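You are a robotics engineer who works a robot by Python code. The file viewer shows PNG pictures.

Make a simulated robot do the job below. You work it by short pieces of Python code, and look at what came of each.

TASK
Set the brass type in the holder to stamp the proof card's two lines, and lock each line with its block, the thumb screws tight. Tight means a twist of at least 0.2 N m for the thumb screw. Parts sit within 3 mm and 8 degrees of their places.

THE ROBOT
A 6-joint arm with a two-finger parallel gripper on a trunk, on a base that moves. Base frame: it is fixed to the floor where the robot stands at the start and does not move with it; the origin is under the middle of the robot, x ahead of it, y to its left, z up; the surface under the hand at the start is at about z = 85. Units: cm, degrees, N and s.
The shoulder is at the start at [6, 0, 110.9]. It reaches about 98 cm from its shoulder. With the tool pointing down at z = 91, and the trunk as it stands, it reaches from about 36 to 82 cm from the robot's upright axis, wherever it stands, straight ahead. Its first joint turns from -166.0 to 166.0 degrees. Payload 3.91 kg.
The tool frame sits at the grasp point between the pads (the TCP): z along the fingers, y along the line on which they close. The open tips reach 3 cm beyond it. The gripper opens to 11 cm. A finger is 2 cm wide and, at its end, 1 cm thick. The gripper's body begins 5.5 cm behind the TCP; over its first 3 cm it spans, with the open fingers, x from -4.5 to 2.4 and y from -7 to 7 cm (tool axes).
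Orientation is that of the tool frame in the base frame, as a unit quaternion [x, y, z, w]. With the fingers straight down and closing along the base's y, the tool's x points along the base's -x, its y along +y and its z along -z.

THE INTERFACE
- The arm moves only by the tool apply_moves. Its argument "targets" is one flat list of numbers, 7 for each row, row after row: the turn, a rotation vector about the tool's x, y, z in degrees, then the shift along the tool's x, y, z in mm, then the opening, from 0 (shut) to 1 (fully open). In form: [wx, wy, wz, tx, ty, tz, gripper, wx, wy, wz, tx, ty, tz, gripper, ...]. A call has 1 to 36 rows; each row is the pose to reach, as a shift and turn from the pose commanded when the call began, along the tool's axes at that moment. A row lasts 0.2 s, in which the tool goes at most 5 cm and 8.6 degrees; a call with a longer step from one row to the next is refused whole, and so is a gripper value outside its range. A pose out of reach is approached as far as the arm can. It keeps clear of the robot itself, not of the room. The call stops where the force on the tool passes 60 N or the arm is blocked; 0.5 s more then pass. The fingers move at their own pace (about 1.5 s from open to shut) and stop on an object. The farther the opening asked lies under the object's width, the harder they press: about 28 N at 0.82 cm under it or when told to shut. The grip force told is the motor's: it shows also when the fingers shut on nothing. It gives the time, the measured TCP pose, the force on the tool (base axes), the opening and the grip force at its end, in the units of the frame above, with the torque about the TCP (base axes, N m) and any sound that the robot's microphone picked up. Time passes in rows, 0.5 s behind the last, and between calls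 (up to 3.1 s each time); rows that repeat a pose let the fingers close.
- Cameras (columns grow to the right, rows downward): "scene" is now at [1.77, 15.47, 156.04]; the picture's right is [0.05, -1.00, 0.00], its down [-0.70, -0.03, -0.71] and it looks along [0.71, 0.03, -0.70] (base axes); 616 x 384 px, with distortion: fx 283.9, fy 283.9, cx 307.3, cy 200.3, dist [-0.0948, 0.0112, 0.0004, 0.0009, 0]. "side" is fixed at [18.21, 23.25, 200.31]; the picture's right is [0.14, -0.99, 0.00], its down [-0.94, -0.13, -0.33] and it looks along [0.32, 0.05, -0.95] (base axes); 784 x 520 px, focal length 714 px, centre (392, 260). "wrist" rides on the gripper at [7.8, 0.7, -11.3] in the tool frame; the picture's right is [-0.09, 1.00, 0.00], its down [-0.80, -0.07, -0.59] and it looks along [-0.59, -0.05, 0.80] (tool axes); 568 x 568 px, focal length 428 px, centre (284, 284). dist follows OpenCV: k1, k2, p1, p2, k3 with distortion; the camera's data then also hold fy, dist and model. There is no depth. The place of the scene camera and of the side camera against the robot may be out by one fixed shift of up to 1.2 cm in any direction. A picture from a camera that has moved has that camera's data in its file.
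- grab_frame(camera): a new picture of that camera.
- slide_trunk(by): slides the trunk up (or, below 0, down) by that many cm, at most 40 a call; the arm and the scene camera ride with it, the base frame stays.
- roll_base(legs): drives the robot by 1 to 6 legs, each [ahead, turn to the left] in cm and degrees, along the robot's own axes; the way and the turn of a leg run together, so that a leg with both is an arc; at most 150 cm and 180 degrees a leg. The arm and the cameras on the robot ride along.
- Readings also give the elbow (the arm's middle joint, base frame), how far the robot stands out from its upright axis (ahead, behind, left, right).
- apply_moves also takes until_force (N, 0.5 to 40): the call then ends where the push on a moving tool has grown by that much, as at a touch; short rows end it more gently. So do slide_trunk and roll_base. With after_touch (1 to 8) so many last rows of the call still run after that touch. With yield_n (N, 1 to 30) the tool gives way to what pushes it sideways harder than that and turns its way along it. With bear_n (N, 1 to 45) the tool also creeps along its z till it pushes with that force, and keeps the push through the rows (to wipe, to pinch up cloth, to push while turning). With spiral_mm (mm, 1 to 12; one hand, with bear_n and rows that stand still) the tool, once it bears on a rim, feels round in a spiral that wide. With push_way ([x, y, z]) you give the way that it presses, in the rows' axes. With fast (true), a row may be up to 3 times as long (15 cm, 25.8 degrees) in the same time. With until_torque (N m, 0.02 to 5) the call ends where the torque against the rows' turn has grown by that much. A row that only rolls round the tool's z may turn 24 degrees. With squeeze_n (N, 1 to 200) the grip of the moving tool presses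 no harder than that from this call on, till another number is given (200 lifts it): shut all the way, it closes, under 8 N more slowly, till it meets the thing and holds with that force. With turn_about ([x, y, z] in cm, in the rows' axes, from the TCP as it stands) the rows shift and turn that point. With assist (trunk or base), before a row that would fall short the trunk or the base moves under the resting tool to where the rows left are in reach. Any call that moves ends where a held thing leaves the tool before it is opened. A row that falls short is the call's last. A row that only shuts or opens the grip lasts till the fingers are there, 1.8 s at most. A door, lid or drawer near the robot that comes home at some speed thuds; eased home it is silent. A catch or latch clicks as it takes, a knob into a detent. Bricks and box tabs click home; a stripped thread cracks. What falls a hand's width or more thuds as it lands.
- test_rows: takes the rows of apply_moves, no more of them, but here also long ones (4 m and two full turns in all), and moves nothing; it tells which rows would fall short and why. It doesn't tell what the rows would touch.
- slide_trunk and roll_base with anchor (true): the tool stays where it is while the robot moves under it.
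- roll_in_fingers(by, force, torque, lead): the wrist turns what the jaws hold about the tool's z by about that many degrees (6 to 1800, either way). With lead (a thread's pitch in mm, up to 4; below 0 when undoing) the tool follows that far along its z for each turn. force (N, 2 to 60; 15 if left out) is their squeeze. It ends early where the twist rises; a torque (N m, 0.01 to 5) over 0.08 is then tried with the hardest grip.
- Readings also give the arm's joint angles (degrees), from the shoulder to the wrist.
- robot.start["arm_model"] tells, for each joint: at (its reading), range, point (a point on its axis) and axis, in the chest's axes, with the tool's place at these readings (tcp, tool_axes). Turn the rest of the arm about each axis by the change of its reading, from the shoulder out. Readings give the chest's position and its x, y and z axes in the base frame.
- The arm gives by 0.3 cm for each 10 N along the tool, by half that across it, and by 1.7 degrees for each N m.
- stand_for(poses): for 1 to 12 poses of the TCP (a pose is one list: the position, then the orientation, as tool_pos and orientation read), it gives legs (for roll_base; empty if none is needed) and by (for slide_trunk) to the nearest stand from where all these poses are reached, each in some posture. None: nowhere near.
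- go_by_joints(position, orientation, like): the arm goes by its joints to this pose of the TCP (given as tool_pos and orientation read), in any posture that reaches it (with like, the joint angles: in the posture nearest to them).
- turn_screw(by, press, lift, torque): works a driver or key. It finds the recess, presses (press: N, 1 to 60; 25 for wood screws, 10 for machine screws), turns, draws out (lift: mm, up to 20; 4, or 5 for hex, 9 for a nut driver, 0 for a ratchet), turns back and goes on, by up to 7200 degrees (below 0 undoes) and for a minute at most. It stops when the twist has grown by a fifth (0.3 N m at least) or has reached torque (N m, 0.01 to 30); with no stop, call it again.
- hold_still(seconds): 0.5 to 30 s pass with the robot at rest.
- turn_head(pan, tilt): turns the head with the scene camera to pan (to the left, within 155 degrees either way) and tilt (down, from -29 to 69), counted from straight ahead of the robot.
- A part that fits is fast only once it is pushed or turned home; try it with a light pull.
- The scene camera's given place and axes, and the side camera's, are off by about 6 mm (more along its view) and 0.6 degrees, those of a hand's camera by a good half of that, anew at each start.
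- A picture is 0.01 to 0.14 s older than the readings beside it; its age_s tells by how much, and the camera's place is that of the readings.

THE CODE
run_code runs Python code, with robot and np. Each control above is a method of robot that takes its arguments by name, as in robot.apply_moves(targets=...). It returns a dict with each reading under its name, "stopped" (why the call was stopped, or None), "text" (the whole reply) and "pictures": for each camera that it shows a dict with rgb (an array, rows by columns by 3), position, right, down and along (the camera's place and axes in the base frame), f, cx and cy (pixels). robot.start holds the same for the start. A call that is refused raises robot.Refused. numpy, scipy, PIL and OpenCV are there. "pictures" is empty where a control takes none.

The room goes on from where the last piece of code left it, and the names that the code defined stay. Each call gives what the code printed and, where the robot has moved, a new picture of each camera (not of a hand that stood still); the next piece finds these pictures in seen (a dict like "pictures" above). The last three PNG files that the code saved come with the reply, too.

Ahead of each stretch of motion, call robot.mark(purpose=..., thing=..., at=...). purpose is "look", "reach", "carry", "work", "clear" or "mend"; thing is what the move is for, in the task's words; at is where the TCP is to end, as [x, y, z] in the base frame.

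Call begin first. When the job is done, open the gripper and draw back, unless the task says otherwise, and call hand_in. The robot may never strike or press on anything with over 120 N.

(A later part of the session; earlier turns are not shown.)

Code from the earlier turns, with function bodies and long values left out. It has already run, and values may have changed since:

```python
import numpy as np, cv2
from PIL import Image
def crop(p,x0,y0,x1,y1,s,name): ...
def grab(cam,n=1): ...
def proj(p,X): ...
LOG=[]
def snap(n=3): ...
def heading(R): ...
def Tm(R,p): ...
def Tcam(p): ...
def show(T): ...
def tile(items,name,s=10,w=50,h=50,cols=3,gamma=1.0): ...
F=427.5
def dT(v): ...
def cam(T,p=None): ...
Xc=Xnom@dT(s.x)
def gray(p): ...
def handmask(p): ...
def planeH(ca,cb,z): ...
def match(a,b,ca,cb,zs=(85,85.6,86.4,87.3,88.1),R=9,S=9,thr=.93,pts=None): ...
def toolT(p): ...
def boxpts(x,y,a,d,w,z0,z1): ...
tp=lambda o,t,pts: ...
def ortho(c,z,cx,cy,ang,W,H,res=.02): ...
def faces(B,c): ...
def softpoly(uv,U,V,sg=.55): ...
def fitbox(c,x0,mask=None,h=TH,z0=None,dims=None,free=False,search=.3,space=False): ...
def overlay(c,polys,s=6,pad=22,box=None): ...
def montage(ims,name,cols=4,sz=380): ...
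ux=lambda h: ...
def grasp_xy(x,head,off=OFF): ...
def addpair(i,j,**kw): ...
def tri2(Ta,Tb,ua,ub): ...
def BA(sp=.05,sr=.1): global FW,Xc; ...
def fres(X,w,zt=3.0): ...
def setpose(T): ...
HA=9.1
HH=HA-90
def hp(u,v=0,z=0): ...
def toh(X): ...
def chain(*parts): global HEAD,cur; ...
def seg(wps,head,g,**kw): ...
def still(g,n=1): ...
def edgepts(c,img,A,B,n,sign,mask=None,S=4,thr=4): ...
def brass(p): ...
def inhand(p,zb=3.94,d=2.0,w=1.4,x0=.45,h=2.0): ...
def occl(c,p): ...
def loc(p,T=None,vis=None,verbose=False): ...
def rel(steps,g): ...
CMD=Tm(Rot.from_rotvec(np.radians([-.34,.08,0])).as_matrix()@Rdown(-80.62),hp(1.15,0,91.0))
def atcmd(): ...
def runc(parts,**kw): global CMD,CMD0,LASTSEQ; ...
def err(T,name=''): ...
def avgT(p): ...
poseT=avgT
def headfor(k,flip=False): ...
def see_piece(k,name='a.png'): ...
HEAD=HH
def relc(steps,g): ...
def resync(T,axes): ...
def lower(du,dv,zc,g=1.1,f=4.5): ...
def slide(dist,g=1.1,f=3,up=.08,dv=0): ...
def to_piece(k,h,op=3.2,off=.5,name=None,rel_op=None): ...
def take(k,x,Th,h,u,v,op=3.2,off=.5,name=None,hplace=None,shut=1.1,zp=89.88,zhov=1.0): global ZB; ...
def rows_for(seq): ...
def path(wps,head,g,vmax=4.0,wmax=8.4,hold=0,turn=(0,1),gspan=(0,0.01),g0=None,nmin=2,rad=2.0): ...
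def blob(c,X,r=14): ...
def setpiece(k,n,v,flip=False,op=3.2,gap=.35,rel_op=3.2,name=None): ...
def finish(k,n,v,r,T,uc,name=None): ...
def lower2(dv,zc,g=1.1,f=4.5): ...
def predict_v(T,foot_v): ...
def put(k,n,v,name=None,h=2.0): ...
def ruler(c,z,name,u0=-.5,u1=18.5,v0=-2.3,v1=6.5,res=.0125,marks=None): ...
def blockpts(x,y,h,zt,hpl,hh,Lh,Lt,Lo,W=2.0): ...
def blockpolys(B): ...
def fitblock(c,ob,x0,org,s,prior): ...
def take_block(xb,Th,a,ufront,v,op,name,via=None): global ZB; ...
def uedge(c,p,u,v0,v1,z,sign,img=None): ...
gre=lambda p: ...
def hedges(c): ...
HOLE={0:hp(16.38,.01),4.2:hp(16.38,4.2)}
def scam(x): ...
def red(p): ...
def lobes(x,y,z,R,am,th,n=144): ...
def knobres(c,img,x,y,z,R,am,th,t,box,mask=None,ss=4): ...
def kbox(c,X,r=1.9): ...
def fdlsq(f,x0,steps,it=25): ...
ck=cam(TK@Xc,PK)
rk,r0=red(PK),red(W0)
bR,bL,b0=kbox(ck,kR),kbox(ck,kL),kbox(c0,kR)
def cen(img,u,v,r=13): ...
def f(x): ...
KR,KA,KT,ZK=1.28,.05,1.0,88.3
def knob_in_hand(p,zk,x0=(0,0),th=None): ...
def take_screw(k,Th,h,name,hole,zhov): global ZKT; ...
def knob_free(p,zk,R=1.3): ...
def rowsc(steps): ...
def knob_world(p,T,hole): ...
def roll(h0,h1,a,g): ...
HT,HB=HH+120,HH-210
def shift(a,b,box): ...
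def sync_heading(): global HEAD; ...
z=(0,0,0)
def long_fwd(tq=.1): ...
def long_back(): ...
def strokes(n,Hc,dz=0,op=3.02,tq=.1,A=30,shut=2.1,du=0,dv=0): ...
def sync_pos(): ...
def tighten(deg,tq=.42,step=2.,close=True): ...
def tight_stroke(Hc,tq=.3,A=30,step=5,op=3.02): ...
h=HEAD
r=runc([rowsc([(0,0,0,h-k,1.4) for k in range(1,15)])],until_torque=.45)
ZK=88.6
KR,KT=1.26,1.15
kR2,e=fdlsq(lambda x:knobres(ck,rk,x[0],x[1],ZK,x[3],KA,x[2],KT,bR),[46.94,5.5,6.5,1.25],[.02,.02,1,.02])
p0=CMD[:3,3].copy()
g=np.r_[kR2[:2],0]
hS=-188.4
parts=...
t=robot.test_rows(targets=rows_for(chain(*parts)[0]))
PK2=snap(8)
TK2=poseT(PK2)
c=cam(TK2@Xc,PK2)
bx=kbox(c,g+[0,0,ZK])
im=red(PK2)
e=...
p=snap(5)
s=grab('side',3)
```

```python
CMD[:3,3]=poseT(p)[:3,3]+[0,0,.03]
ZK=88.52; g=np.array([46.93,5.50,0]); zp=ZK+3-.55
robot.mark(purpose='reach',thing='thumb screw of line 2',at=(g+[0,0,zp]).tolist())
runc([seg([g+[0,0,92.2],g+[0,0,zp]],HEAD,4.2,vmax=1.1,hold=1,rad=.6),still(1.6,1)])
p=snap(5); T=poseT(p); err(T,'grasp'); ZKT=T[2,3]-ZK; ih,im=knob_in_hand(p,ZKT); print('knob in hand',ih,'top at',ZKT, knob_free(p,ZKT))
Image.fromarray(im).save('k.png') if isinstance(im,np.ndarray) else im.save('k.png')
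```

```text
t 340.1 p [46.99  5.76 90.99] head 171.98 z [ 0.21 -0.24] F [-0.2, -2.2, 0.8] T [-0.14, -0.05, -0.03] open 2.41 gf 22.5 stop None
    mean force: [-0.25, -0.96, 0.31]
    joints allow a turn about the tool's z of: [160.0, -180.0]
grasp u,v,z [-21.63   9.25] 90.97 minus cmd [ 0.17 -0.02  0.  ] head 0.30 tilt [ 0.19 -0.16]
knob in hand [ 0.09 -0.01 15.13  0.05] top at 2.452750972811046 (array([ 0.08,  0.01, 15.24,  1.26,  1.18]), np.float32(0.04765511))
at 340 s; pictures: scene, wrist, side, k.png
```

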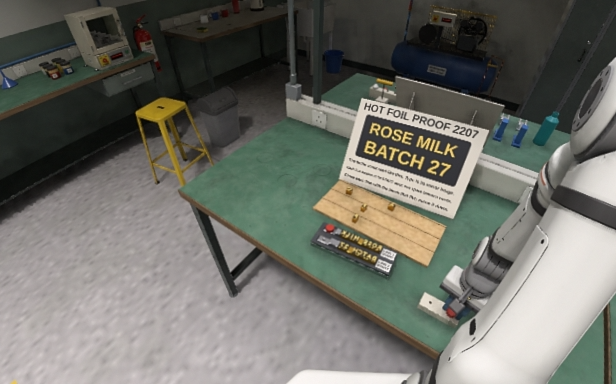

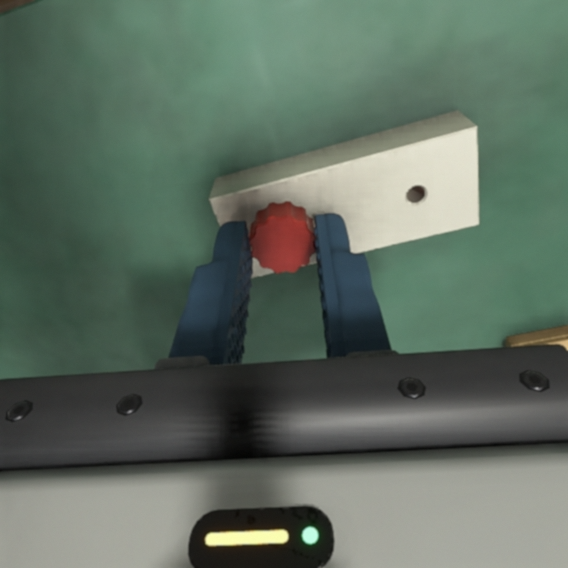

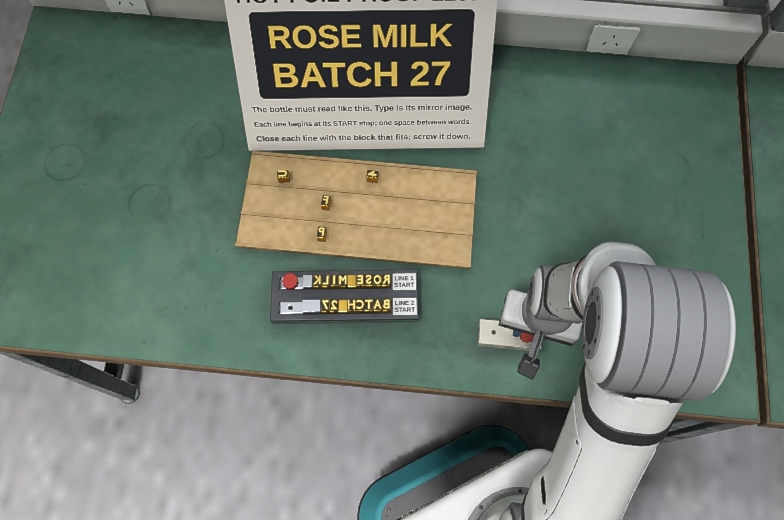

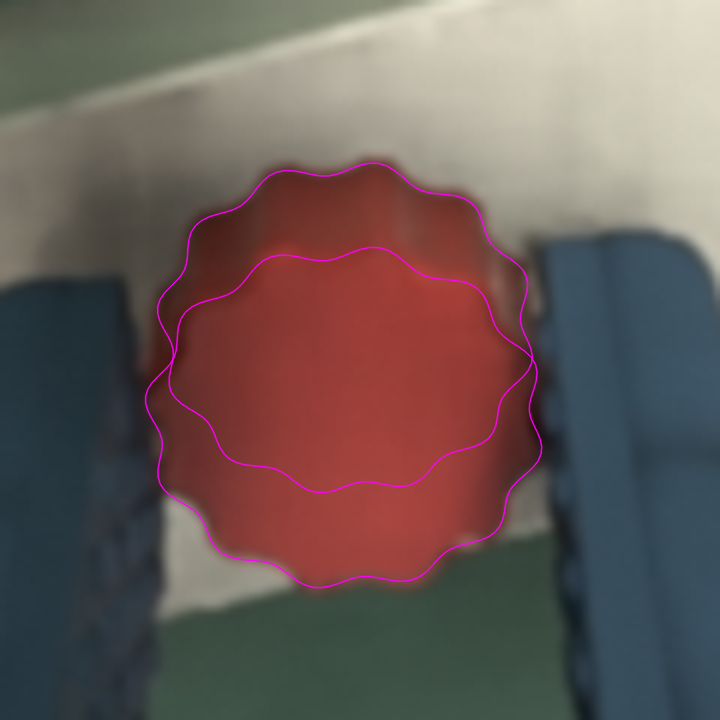

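```python
hole=HOLE[4.2]
robot.mark(purpose='carry',thing='thumb screw of line 2',at=(hole+[0,0,92.0]).tolist())
g=CMD[:3,3]*[1,1,0]-.06*ux(HA+90)
runc([seg([g+[0,0,98.0],hole+[0,0,98.0],hole+[0,0,94.6]],HH,1.6,vmax=3.8,turn=(.2,.85),hold=1,rad=2.2)])
p=snap(5); T=poseT(p); err(T,'hover'); TL=loc(p,verbose=True); err(TL,'loc'); ih,im=knob_in_hand(p,ZKT); print('knob in hand',ih,knob_free(p,ZKT))
crop(p,150,60,420,330,3,'k.png')
```

```text
t 344.9 p [45.8  44.06 94.82] head -80.76 z [0.4  0.11] F [0.6, 0.1, 0.7] T [0.03, -0.01, 0.02] open 2.41 gf 22.5 stop None
    joints allow a turn about the tool's z of: [220.0, -120.0]
hover u,v,z [16.45  4.31] 94.77 minus cmd [0.07 0.11 0.17] head 0.14 tilt [0.4  0.11]
loc [ 0.04  0.04  0.02 -0.01] v-1.09 n1 -0.01 | v1.09 n1 0.01 | v3.11 n3 -0.04 | v-2.05 n17 -0.00 | v6.25 n14 0.01 | u19.5 n2 -0.00
loc u,v,z [16.49  4.35] 94.79 minus cmd [0.11 0.15 0.19] head 0.13 tilt [0.4  0.11]
knob in hand [ 0.11 -0.02 15.17  0.07] (array([ 0.12,  0.02, 14.87,  1.24,  1.12]), np.float32(0.06342192))
at 345 s; pictures: scene, wrist, side, k.png
```

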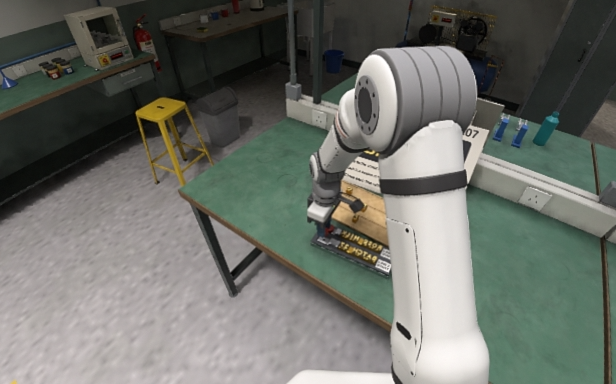

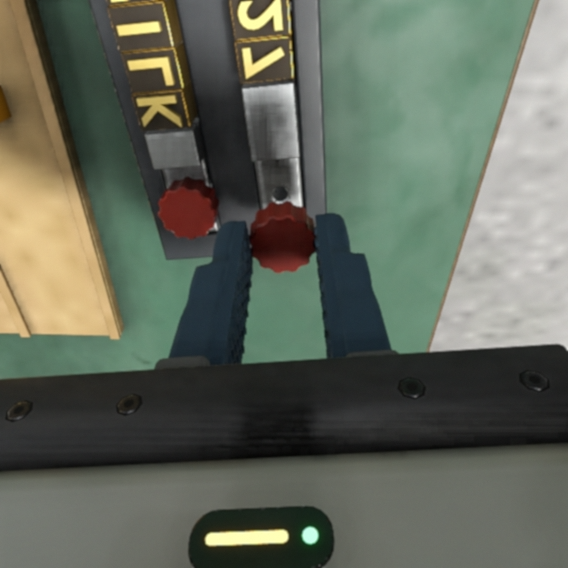

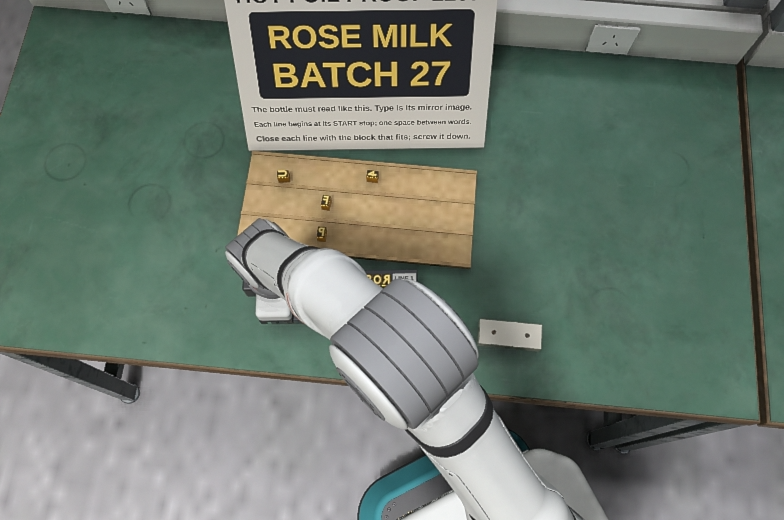

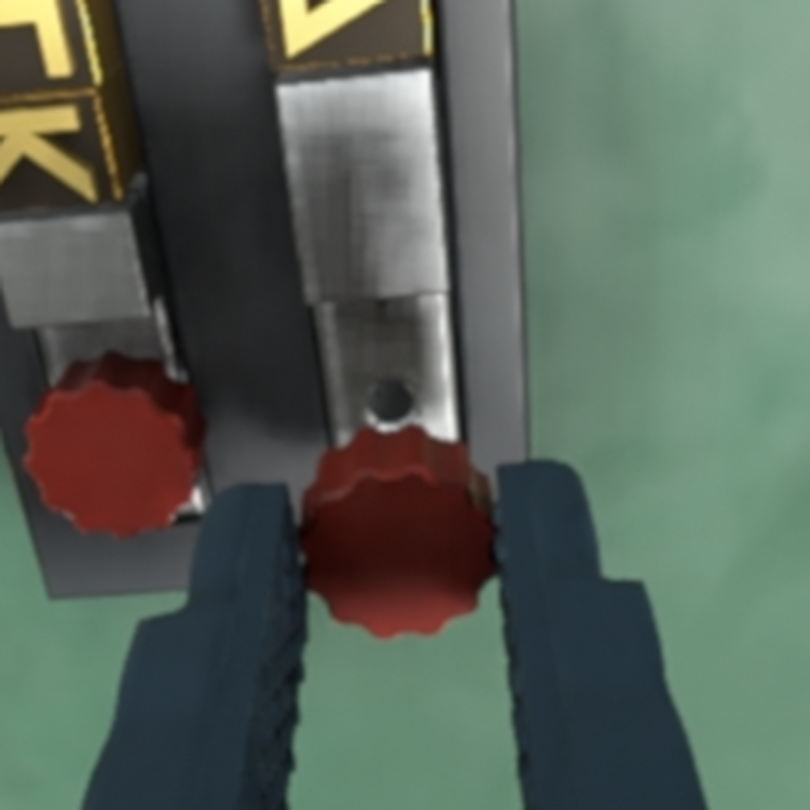

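```python
c=cam(TL@Xc,p)
def back(c,q,zz):
    Rm=np.stack([c['right'],c['down'],c['along']]); d=np.r_[(np.array(q)-284)/F,1]@Rm; return c['position']+d*((zz-c['position'][2])/d[2])
g_=gray(p); sub=g_[184:203,271:290]; print(np.round(sub[::1,::1]).astype(int))
for zz in (87.6,87.7,87.8,87.9): print(zz,toh(back(c,(280,193),zz)),proj(c,np.array([hp(16.38,4.2,zz)])))
for i,q in enumerate(LOG):
    if 'open' in q and 2.3<q['open']<2.6 and i>len(LOG)-70:
        Tq=poseT(q)
        if abs(heading(Tq)-HH)<2 or i>len(LOG)-3:
            print(i,toh(Tq[:3,3]),round(Tq[2,3],2),q['open'])
```

```text
[[ 61  62  62  63  63  63  61  60  59  61  63  64  64  66  71  73  74  73  73]
 [ 59  58  59  60  60  60  59  57  55  56  57  58  59  63  69  73  74  75  75]
 [ 58  59  59  58  57  55  53  51  49  49  48  48  52  57  63  67  73  77  77]
 [ 59  59  60  61  57  51  47  45  44  41  40  40  43  52  62  67  70  75  78]
 [ 59  62  66  67  61  53  48  45  42  39  37  36  36  48  65  73  72  71  75]
 [ 60  66  72  69  59  52  50  45  41  39  37  34  33  40  57  73  76  72  76]
 [ 62  68  73  65  53  48  48  46  41  38  36  34  32  33  44  63  74  74  80]
 [ 64  68  68  60  49  44  46  45  41  38  35  33  32  31  35  48  63  73  84]
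 [ 67  66  63  58  51  46  45  44  40  37  35  33  33  33  33  39  55  71  85]
 [ 69  66  61  58  53  49  46  43  39  37  36  34  34  34  33  36  51  71  86]
 [ 71  68  61  57  53  50  46  42  39  36  35  34  34  34  35  39  55  73  89]
 [ 76  76  67  57  52  50  46  42  38  36  35  35  35  35  35  44  62  80  93]
 [ 86  94  82  62  51  47  44  41  38  37  36  35  35  34  38  56  80  92  98]
 [ 94 111 109  84  58  46  42  40  38  37  36  34  34  37  51  79 104 109 107]
 [ 99 126 139 123  84  51  40  38  37  36  36  36  41  56  81 108 124 124 123]
 [ 99 132 157 154 115  74  53  46  42  44  45  53  73  97 115 130 136 141 148]
 [ 88 118 150 155 130 109  99  89  84  85  86  93 112 128 129 126 129 142 154]
 [ 73  91 118 131 136 153 164 160 150 146 143 136 130 125 109  93  93 107 122]
 [ 61  65  78  96 127 170 195 196 182 174 167 145 116  92  72  57  56  63  74]]
87.6 [16.43  4.17] [[280.6  191.95]]
87.7 [16.38  4.17] [[280.56 192.86]]
87.8 [16.34  4.18] [[280.53 193.78]]
87.9 [16.29  4.19] [[280.49 194.71]]
107 [16.4  -0.05] 94.58 2.46
108 [16.24 -0.05] 92.39 2.46
109 [16.36 -0.02] 91.4 2.46
128 [-21.63   9.25] 90.97 2.41
129 [16.45  4.31] 94.77 2.41
at 345 s; pictures: none, as the robot has not moved
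```

```python
for i in (106,107,108,109):
    q=LOG[i]; Tq=poseT(q)
    try:
        Lq=loc(q) if i>106 else Tq
        print(i,toh(Tq[:3,3]),Tq[2,3],toh(Lq[:3,3]),Lq[2,3],'tilt',Tq[:2,2]*57.3,[knob_in_hand(q,zk)[0] for zk in (2.2,2.3)],knob_free(q,2.28))
    except Exception as e: print(i,e)
for zk in (2.35,2.45,2.55,2.65): print(zk,knob_in_hand(p,zk)[0],knob_free(p,zk))
print(T[:3,:3]@[1,0,0],ux(HA+90),T[:3,:3]@[0,1,0],-ux(HA))
```

```text
106 [-16.45   8.63] 90.49624356644502 [-16.45   8.63] 90.49624356644502 tilt [0.07 0.08] [array([-0.09, -0.02, 15.04,  0.07]), array([-0.15, -0.03, 15.13,  0.08])] (array([-0.1 ,  0.02, 14.87,  1.32,  0.98]), np.float32(0.052008297))
107 [16.4  -0.05] 94.58044475177331 [16.44 -0.  ] 94.5514475595662 tilt [0.36 0.3 ] [array([-0.13, -0.03, 14.62,  0.04]), array([-0.19, -0.04, 14.57,  0.05])] (array([-0.18,  0.03, 14.6 ,  1.28,  1.15]), np.float32(0.041030027))
108 [16.24 -0.05] 92.39194610513314 [16.22  0.04] 92.3731396444609 tilt [0.33 0.23] [array([-0.12, -0.03, 15.21,  0.08]), array([-0.17, -0.03, 15.13,  0.09])] (array([-0.18,  0.04, 15.14,  1.32,  1.15]), np.float32(0.036434587))
109 [16.36 -0.02] 91.39876547110717 [16.41  0.02] 91.3742369256814 tilt [0.3  0.43] [array([-0.13, -0.  , 15.57,  0.09]), array([-0.18, -0.01, 15.35,  0.1 ])] (array([-0.21,  0.02, 15.75,  1.3 ,  1.25]), np.float32(0.059651554))
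2.35 [ 0.17 -0.01 14.93  0.08] (array([ 0.17,  0.01, 14.84,  1.23,  1.13]), np.float32(0.062257648))
2.45 [ 0.11 -0.02 15.09  0.07] (array([ 0.12,  0.02, 14.82,  1.24,  1.13]), np.float32(0.062645264))
2.55 [ 0.05 -0.02 14.7   0.07] (array([ 0.05,  0.03, 14.9 ,  1.24,  1.17]), np.float32(0.063090235))
2.65 [-0.01 -0.03 14.91  0.06] (array([-0.  ,  0.03, 14.78,  1.26,  1.14]), np.float32(0.06404102))
[ 0.16 -0.99 -0.  ] [-0.16  0.99  0.  ] [-0.99 -0.16 -0.01] [-0.99 -0.16 -0.  ]
at 345 s; pictures: none, as the robot has not moved
```

```python
runc([relc([(-.02,-.07,-.4),(-.03,-.12,-.95),(-.03,-.12,-1.4),(-.03,-.12,-1.6)],1.6)],until_force=4.5)
p=snap(5); T=poseT(p); err(T,'low'); TL=loc(p,verbose=True); err(TL,'loc'); print(knob_in_hand(p,ZKT)[0])
crop(p,180,120,380,320,4,'k.png')
```

```text
t 346.2 p [45.73 44.17 93.37] head -80.76 z [0.4  0.11] F [-0.1, -0.5, 0.4] T [0.0, 0.02, -0.02] open 2.41 gf 22.2 stop None
    joints allow a turn about the tool's z of: [220.0, -120.0]
low u,v,z [16.55  4.33] 93.33 minus cmd [0.2  0.25 0.33] head 0.18 tilt [0.42 0.18]
loc [-0.03 -0.01 -0.    0.06] v-1.09 n1 -0.01 | v1.09 n1 -0.10 | v3.11 n2 -0.02 | v5.29 n1 -0.08 | v-2.05 n16 0.02 | v6.25 n13 0.02 | u19.5 n2 0.00
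loc u,v,z [16.52  4.32] 93.32 minus cmd [0.17 0.24 0.32] head 0.24 tilt [0.42 0.18]
[ 0.13 -0.01 14.79  0.07]
at 346 s; pictures: scene, wrist, side, k.png
```

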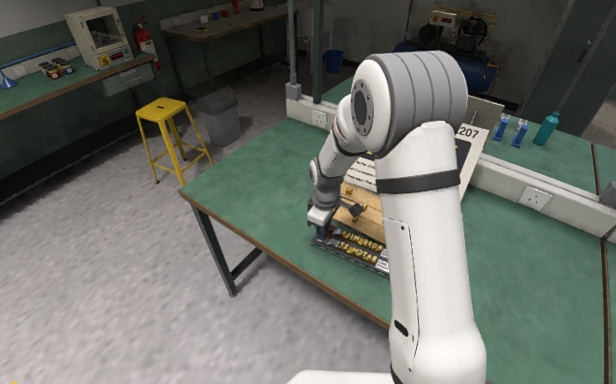

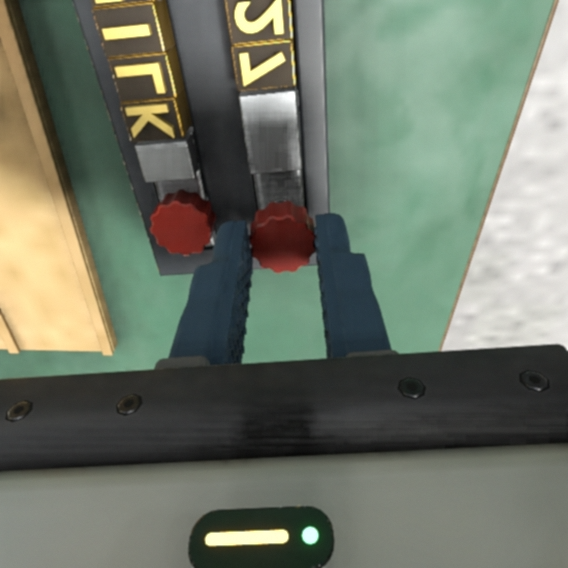

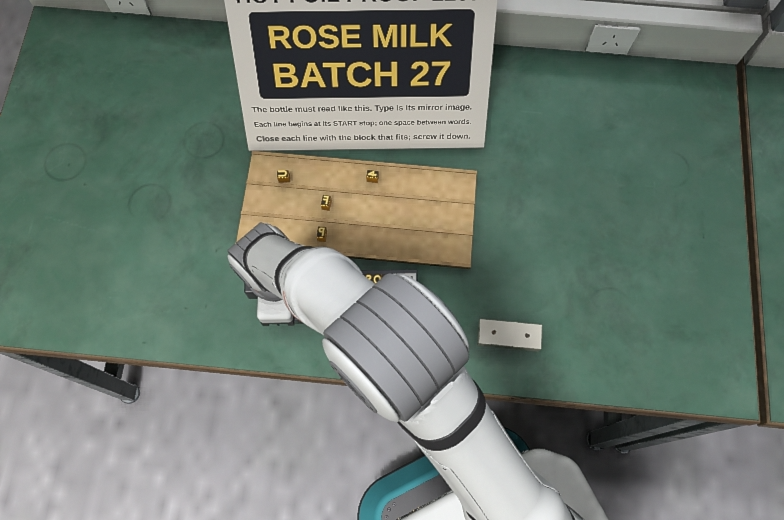

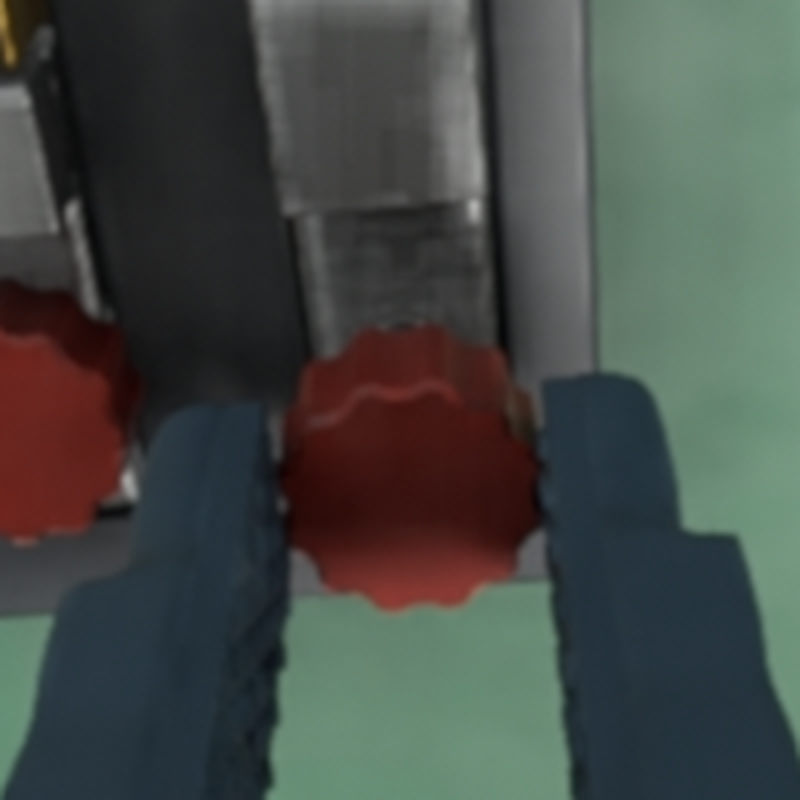

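```python
runc([relc([(-.06,-.11,-d) for d in(.08,.25,.45,.65,.85,1.05,1.25,1.4,1.55,1.7,1.8)],1.6)],until_force=4.5)
p=snap(5); T=poseT(p); err(T,'in'); TL=loc(p,verbose=True); err(TL,'loc'); print(knob_in_hand(p,ZKT)[0], 'knob top',TL[2,3]-ZKT)
crop(p,180,120,380,320,4,'k.png')
```

```text
t 348.7 p [45.91 44.1  91.97] head -80.92 z [0.32 0.03] F [3.0, -3.1, 0.7] T [-0.07, -0.04, 0.0] open 2.41 gf 23.1 stop stopped in row 10: the force on the tool changed by as much as was asked; the commanded pose now lies on the row's line, as far along as the tool got
    joints allow a turn about the tool's z of: [220.0, -120.0]
    stopped in row 10: the force on the tool changed by as much as was asked; the commanded pose now lies on the row's line, as far along as the tool got
in u,v,z [16.49  4.19] 91.9 minus cmd [0.2  0.22 0.7 ] head 0.03 tilt [0.39 0.07]
loc [0.05 0.02 0.04 0.01] v-1.09 n1 -0.03 | v1.09 n1 -0.01 | v-2.05 n19 0.01 | v6.25 n11 -0.00 | u19.5 n1 -0.01
loc u,v,z [16.54  4.21] 91.95 minus cmd [0.25 0.24 0.75] head 0.04 tilt [0.39 0.07]
[ 0.13  0.02 15.61  0.06] knob top 89.49295716567836
at 349 s; pictures: scene, wrist, side, k.png
```

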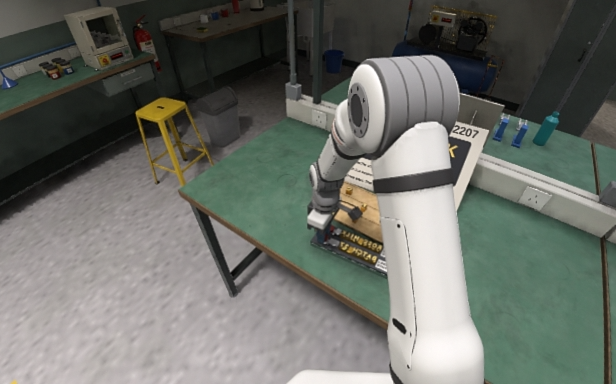

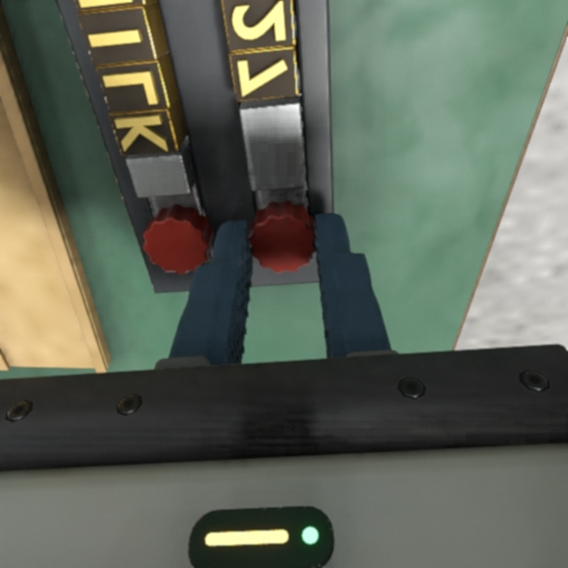

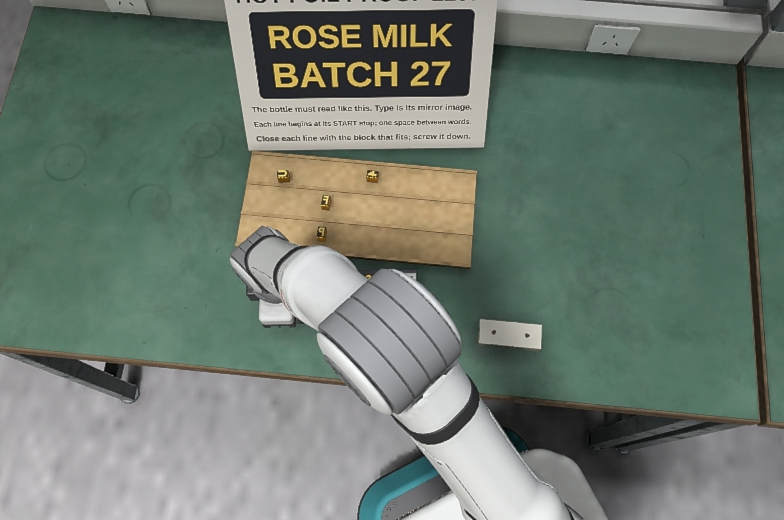

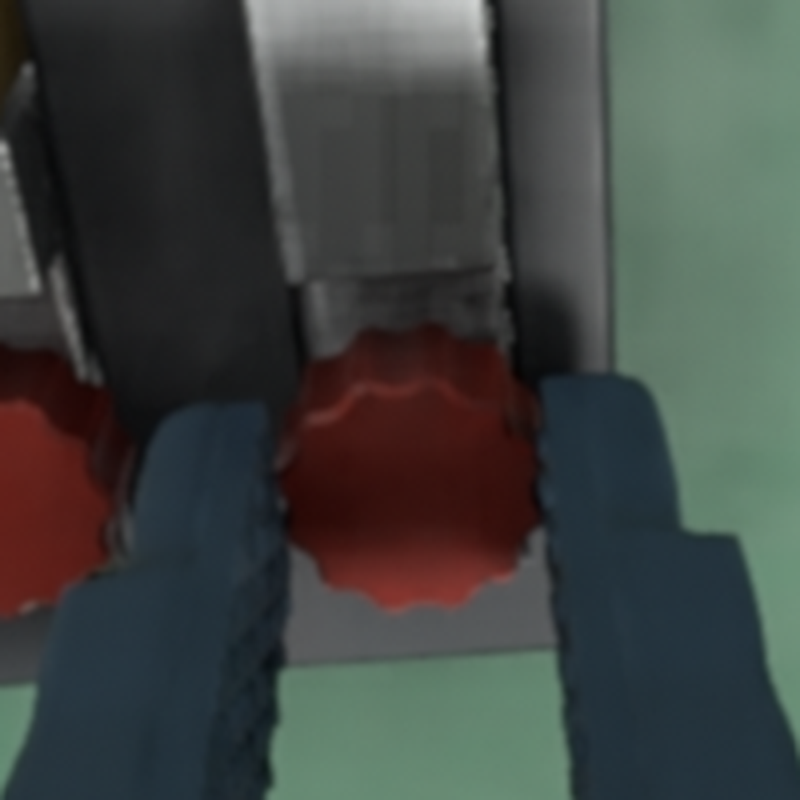

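```python
resync(T,[(0,0,1)]); CMD[2,3]=T[2,3]-.05
print('CMD',toh(CMD[:3,3]),CMD[2,3])
print('knob1',knob_world(p,TL,HOLE[0]),'knob2',knob_world(p,TL,HOLE[4.2]))
q=LOG[109]; print('screw 1 when engaged',knob_world(q,loc(q),HOLE[0]), loc(q)[2,3])
for zk in (2.45,2.55,2.65): print(zk,knob_free(p,zk))
for zk in (1.9,2.0,2.1): print(zk,knob_free(LOG[109],zk),knob_free(LOG[107],zk))
```

```text
CMD [16.29  3.97] 91.85073072673853
knob1 (array([89.14,  4.82,  0.  ]), np.float32(0.07020521)) knob2 (array([89.54, -5.28, -0.  ]), np.float32(0.054877363))
screw 1 when engaged (array([89.48, -5.14, -0.  ]), np.float32(0.0626654)) 91.3742369256814
2.45 (array([ 0.15, -0.02, 15.23,  1.3 ,  1.07]), np.float32(0.051089328))
2.55 (array([ 0.09, -0.02, 15.15,  1.3 ,  1.08]), np.float32(0.05118722))
2.65 (array([ 0.03, -0.01, 15.09,  1.31,  1.09]), np.float32(0.051794276))
1.9 (array([ 0.03, -0.01, 15.67,  1.26,  1.24]), np.float32(0.059005182)) (array([ 0.07,  0.01, 14.79,  1.25,  1.1 ]), np.float32(0.04041515))
2.0 (array([-0.04,  0.  , 15.82,  1.27,  1.26]), np.float32(0.059486344)) (array([ 0.  ,  0.02, 14.69,  1.25,  1.12]), np.float32(0.040007662))
2.1 (array([-0.08,  0.01, 15.74,  1.29,  1.19]), np.float32(0.059481062)) (array([-0.06,  0.02, 14.66,  1.26,  1.13]), np.float32(0.04057288))
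at 349 s; pictures: none, as the robot has not moved
```

```python
robot.mark(purpose='work',thing='thumb screw of line 2',at=(HOLE[4.2]+[0,0,91.9]).tolist())
U_,V_=ux(HA+90),-ux(HA)
n=9; st=[]
for k in range(1,n+1):
    h=HH+(HB-HH)*k/n; d=-.12*ux(h)
    st.append((-.17+d@U_,-.04+d@V_,-.04*k/n,h,1.6))
try:
    r=runc([rowsc(st)],until_torque=.1)
    if r['stopped']: print('heading',sync_heading())
    p=snap(5); T=poseT(p); err(T,'end'); print(knob_in_hand(p,ZKT)[0])
    crop(p,180,120,380,320,4,'k.png')
except robot.Refused as e: print('refused',e)
```

```text
t 350.9 p [45.92 44.13 91.87] head 69.38 z [0.31 0.36] F [-3.2, 4.5, -4.5] T [0.07, 0.02, 0.01] open 2.41 gf 22.7 stop None
    joints allow a turn about the tool's z of: [10.0, -330.0]
end u,v,z [16.51  4.2 ] 91.86 minus cmd [0.49 0.21 0.05] head 0.17 tilt [0.26 0.36]
[ 0.15  0.01 15.13  0.08]
at 351 s; pictures: scene, wrist, side, k.png
```

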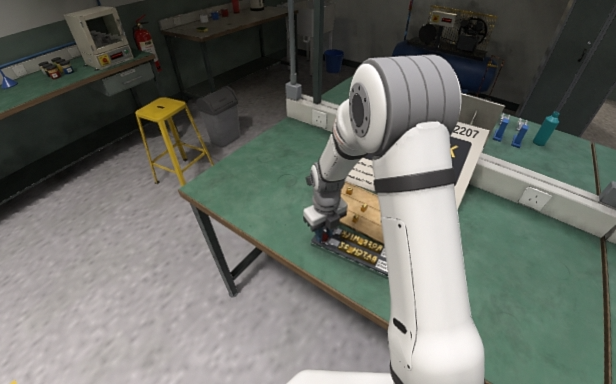

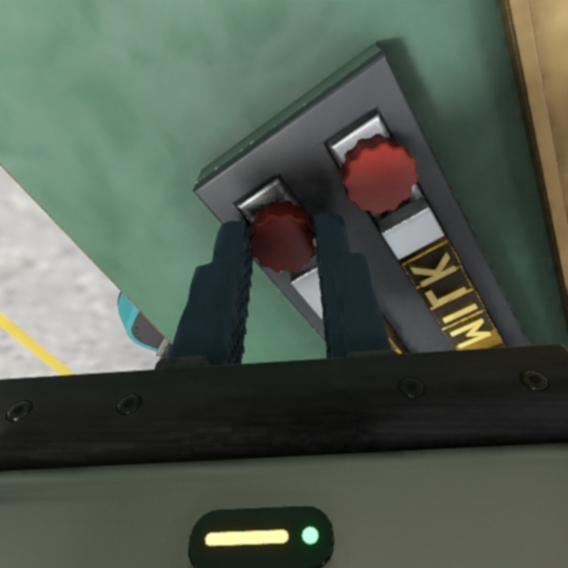

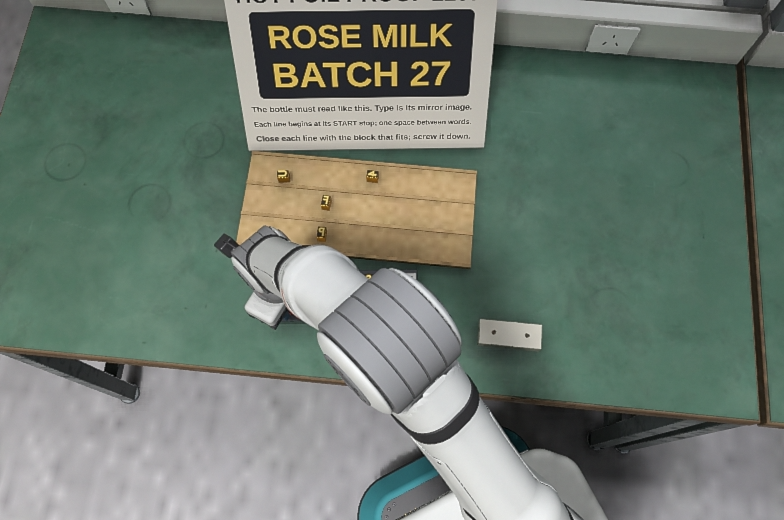

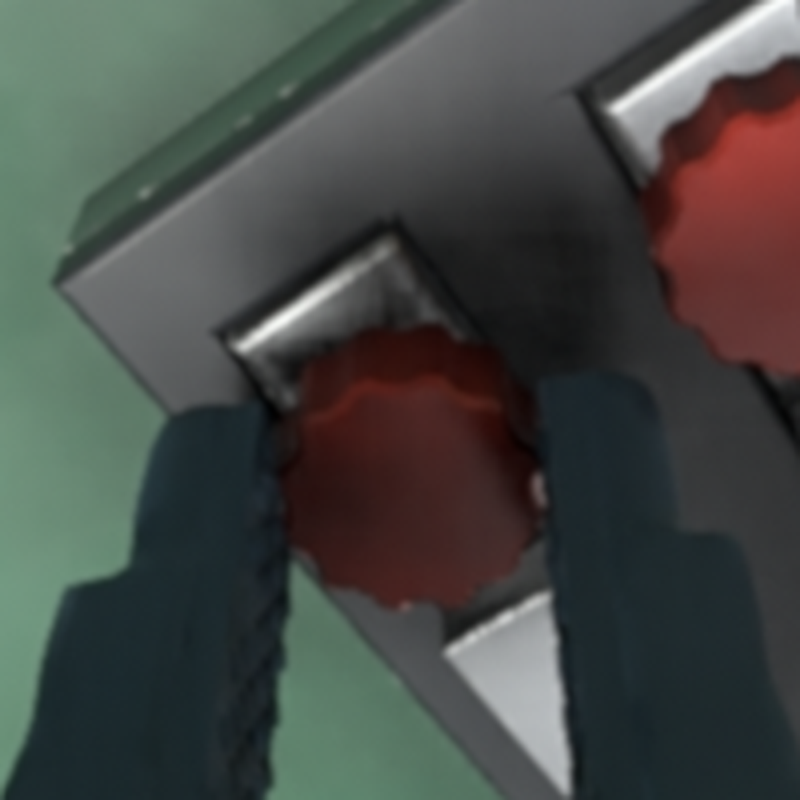

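```python
OP=2.95
def back2(a=(0,0,0)):
    r=runc([rowsc([(0,0,0,HB,OP)]+([(*a,HB,OP)] if np.any(a) else [])+roll(HB,HT,a,OP))],until_torque=.1); assert r['stopped'] is None
    q=snap(5); Tq=poseT(q); err(Tq,'wound back'); print('knob',knob_in_hand(q,Tq[2,3]-89.35)[0]); return q
pHT2=back2((.16,0,-.08))
crop(pHT2,180,120,380,320,4,'k.png')
```

```text
t 355.6 p [46.  44.  91.9] head 39.88 z [0.14 0.29] F [-0.8, 0.0, 1.3] T [-0.02, 0.02, 0.0] open 2.96 gf 0.1 stop None
    joints allow a turn about the tool's z of: [340.0, 0.0]
wound back u,v,z [16.37  4.12] 91.92 minus cmd [0.19 0.13 0.19] head 0.76 tilt [0.16 0.25]
knob [ 0.01 -0.15 14.55  0.07]
at 356 s; pictures: scene, wrist, side, k.png
```

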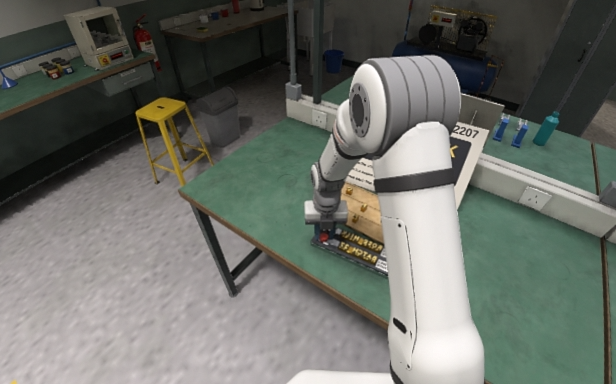

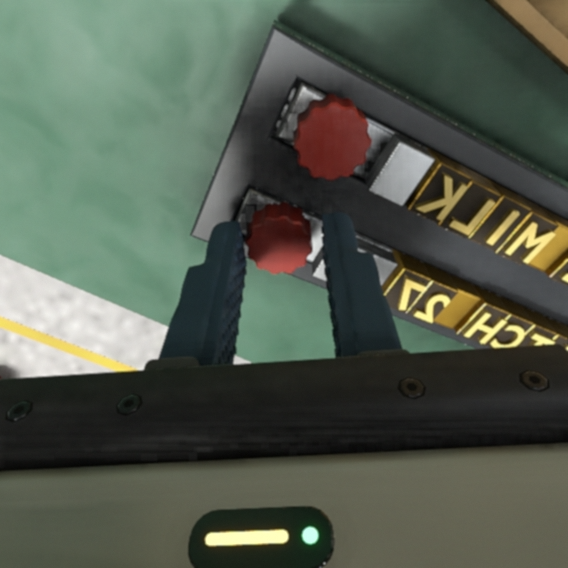

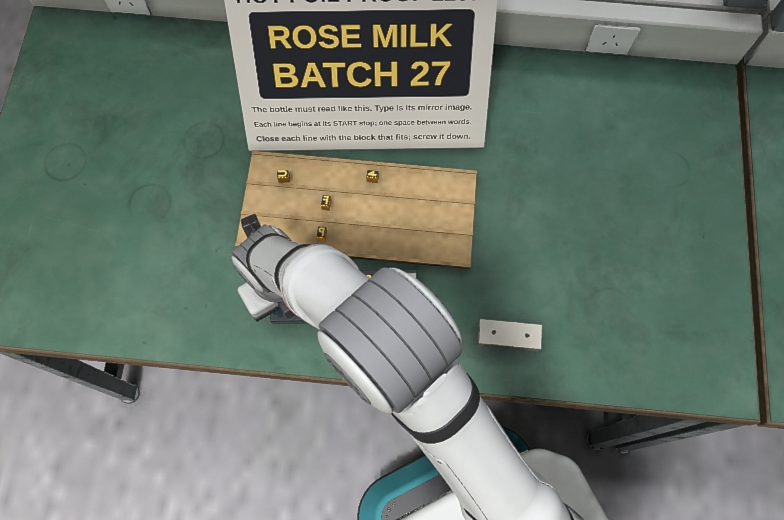

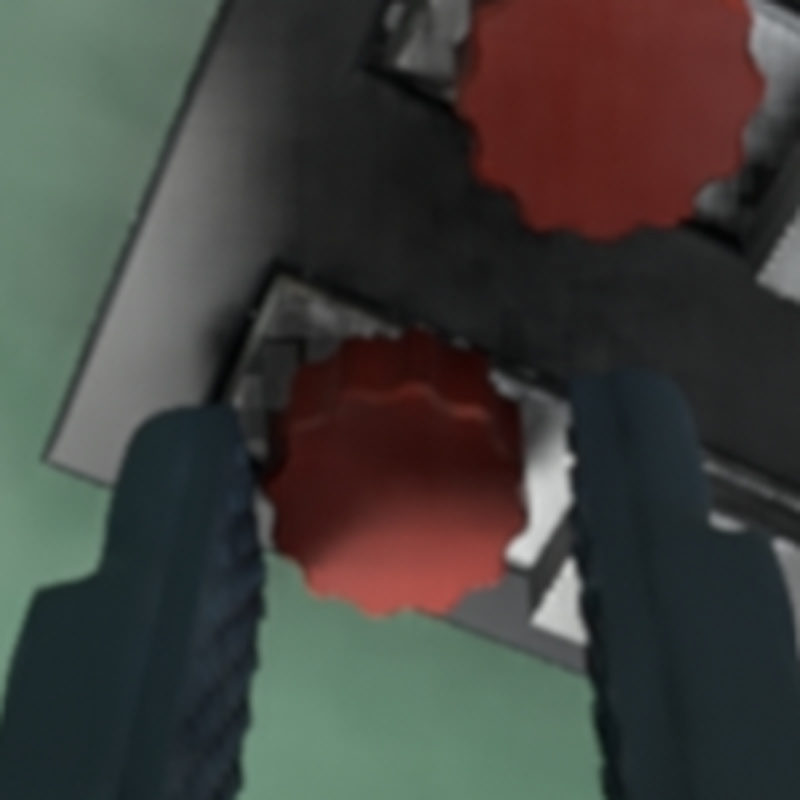

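```python
def fwd2(a=(0,0,0),tq=.1):
    r=runc([rowsc([(*a,HT,1.7)]+roll(HT,HB,a,1.7))],until_torque=tq)
    if r['stopped']: print('heading',sync_heading())
    else:
        q=snap(3); err(poseT(q),'turned')
    return r
def heights(q):
    Tq=poseT(q); c=cam(Tq@Xc,q); img=red(q); a=q['f32']; m=cv2.dilate(((a[...,2]>a[...,0]+4)&(a.sum(2)<300)).astype(np.uint8),np.ones((5,5))).astype(np.float32); out=[]
    for hole in (HOLE[0],HOLE[4.2]):
        box=kbox(c,hole+[0,0,89.1]); t0=min(range(0,30,3),key=lambda t:np.sum(knobres(c,img,hole[0],hole[1],89.2,1.27,KA,t,1.15,box,m)**2))
        x,e=fdlsq(lambda x:knobres(c,img,x[0],x[1],89.1,1.27,KA,x[2],1.15,box,m),[hole[0],hole[1],t0],[.02,.02,1]); out.append(np.r_[toh(x[:2]),x[2],e])
    print('knobs at z 89.1:',out); return out
heights(pHT2)
r=fwd2((.10,.06,-.02))
if r['stopped'] is None:
    q=back2(); heights(q); crop(q,180,80,400,300,4,'k.png')
    print(shift(red(pHT2).astype(np.float32),red(q).astype(np.float32),(245,195,315,282)),shift(red(pHT2).astype(np.float32),red(q).astype(np.float32),(285,90,378,187)))
```

```text
knobs at z 89.1: [array([16.5 , -0.03,  7.26,  0.17]), array([16.46,  4.3 , 24.54,  0.18])]
t 359.2 p [45.91 44.18 91.78] head 69.38 z [0.38 0.26] F [1.9, -4.0, -0.3] T [-0.01, 0.03, 0.04] open 2.42 gf 27.5 stop None
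    joints allow a turn about the tool's z of: [10.0, -330.0]
turned u,v,z [16.57  4.19] 91.81 minus cmd [0.3  0.14 0.1 ] head 0.30 tilt [0.36 0.27]
t 362.9 p [45.83 44.04 91.95] head 39.62 z [0.28 0.22] F [0.1, -0.4, -0.5] T [-0.01, 0.01, 0.01] open 2.95 gf 0.0 stop None
    joints allow a turn about the tool's z of: [340.0, 0.0]
wound back u,v,z [16.48  4.31] 91.88 minus cmd [0.2  0.26 0.17] head 0.55 tilt [0.27 0.23]
knob [ 0.19  0.09 20.85  0.08]
knobs at z 89.1: [array([16.46, -0.08,  7.33,  0.18]), array([16.45,  4.21,  0.87,  0.17])]
[ 5.55 -3.95  0.95] [ 6.83 -4.32  0.99]
at 363 s; pictures: scene, wrist, side, k.png
```

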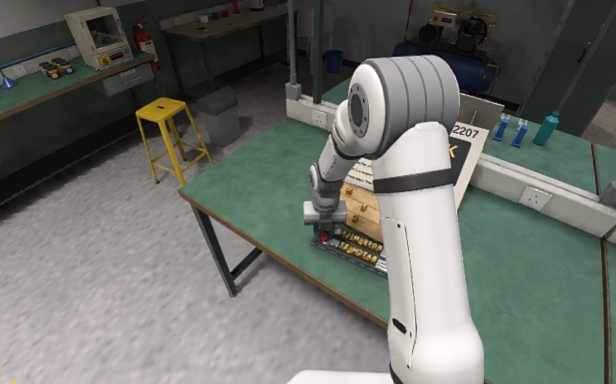

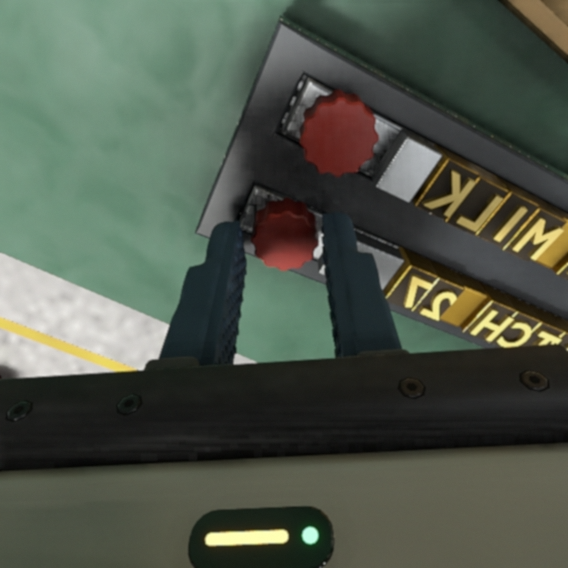

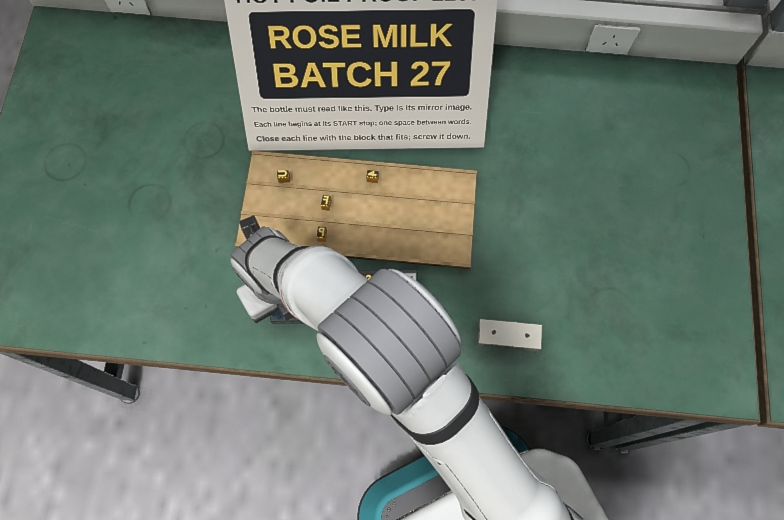

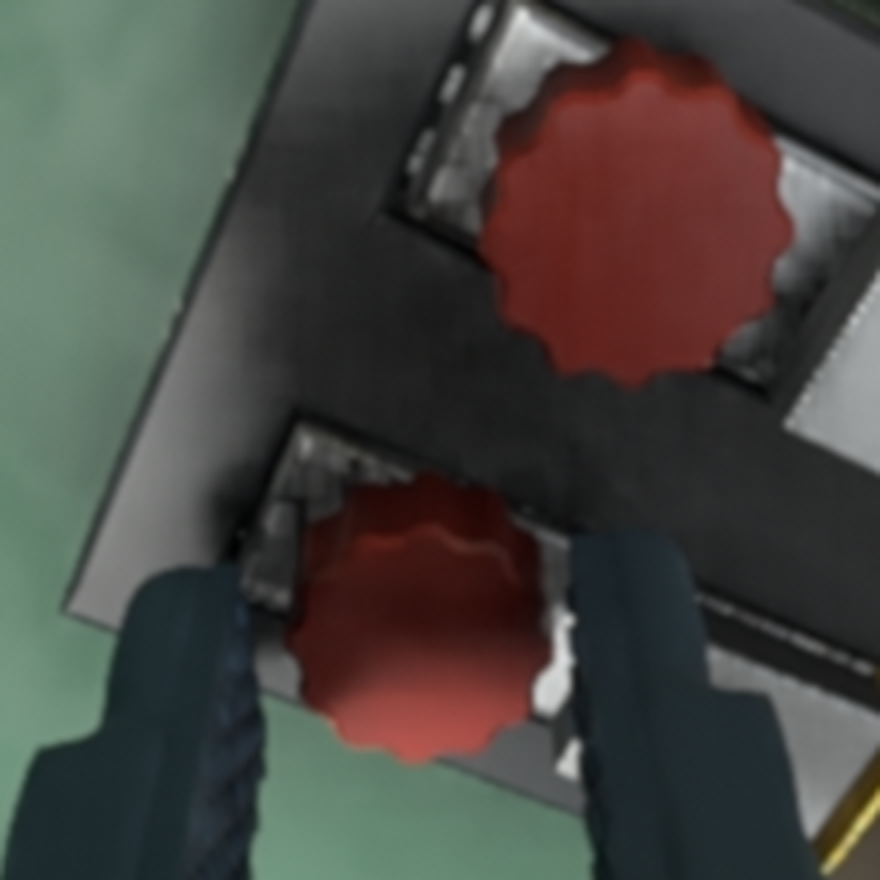

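```python
OP=3.02
for i,a in enumerate([(-.02,-.06,-.01),(0,0,0)]):
    r=fwd2(a)
    if r['stopped']: break
    q=back2(); o=heights(q); d=o[1][:2]-o[0][:2]; print('knob 2 over knob 1',(-.51*d[0]+.86*(d[1]-4.2))/.56)
    if abs(knob_in_hand(q,poseT(q)[2,3]-89.2)[0][1])>.2: break
crop(q,180,80,400,300,4,'k.png')
```

```text
t 366.9 p [45.91 44.17 91.7 ] head 69.22 z [ 0.32 -0.06] F [-4.3, -2.2, -4.1] T [-0.06, 0.12, 0.02] open 2.45 gf 27.5 stop None
    joints allow a turn about the tool's z of: [10.0, -330.0]
turned u,v,z [16.51  4.22] 91.77 minus cmd [0.26 0.23 0.07] head 0.05 tilt [ 0.25 -0.06]
t 371.0 p [45.94 44.13 91.92] head 39.77 z [0.25 0.33] F [0.0, -0.4, 0.3] T [0.02, 0.0, 0.03] open 3.04 gf 0.1 stop None
    joints allow a turn about the tool's z of: [340.0, 0.0]
wound back u,v,z [16.53  4.13] 91.97 minus cmd [0.28 0.14 0.27] head 0.73 tilt [0.21 0.27]
knob [ 0.04  0.05 20.53  0.07]
knobs at z 89.1: [array([16.49, -0.08, 37.16,  0.19]), array([16.47,  4.18, 30.55,  0.17])]
knob 2 over knob 1 0.10527160076862621
t 374.9 p [45.98 44.24 91.84] head 69.22 z [0.34 0.51] F [-1.8, 2.4, 0.1] T [0.01, 0.05, 0.03] open 2.45 gf 27.2 stop None
    joints allow a turn about the tool's z of: [10.0, -330.0]
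turned u,v,z [16.6   4.12] 91.79 minus cmd [0.35 0.13 0.09] head 0.09 tilt [0.38 0.54]
t 378.9 p [45.86 44.08 91.93] head 39.52 z [0.1 0.4] F [0.7, -0.9, -0.1] T [0.02, -0.04, 0.02] open 3.04 gf 0.0 stop None
    joints allow a turn about the tool's z of: [340.0, 0.0]
wound back u,v,z [16.5   4.24] 91.87 minus cmd [0.25 0.25 0.17] head 0.46 tilt [0.22 0.36]
knob [ 0.25  0.06 20.42  0.07]
knobs at z 89.1: [array([16.53, -0.08,  7.08,  0.19]), array([16.54,  4.11, 30.04,  0.16])]
knob 2 over knob 1 -0.033028593003565414
at 379 s; pictures: scene, wrist, side, k.png
```

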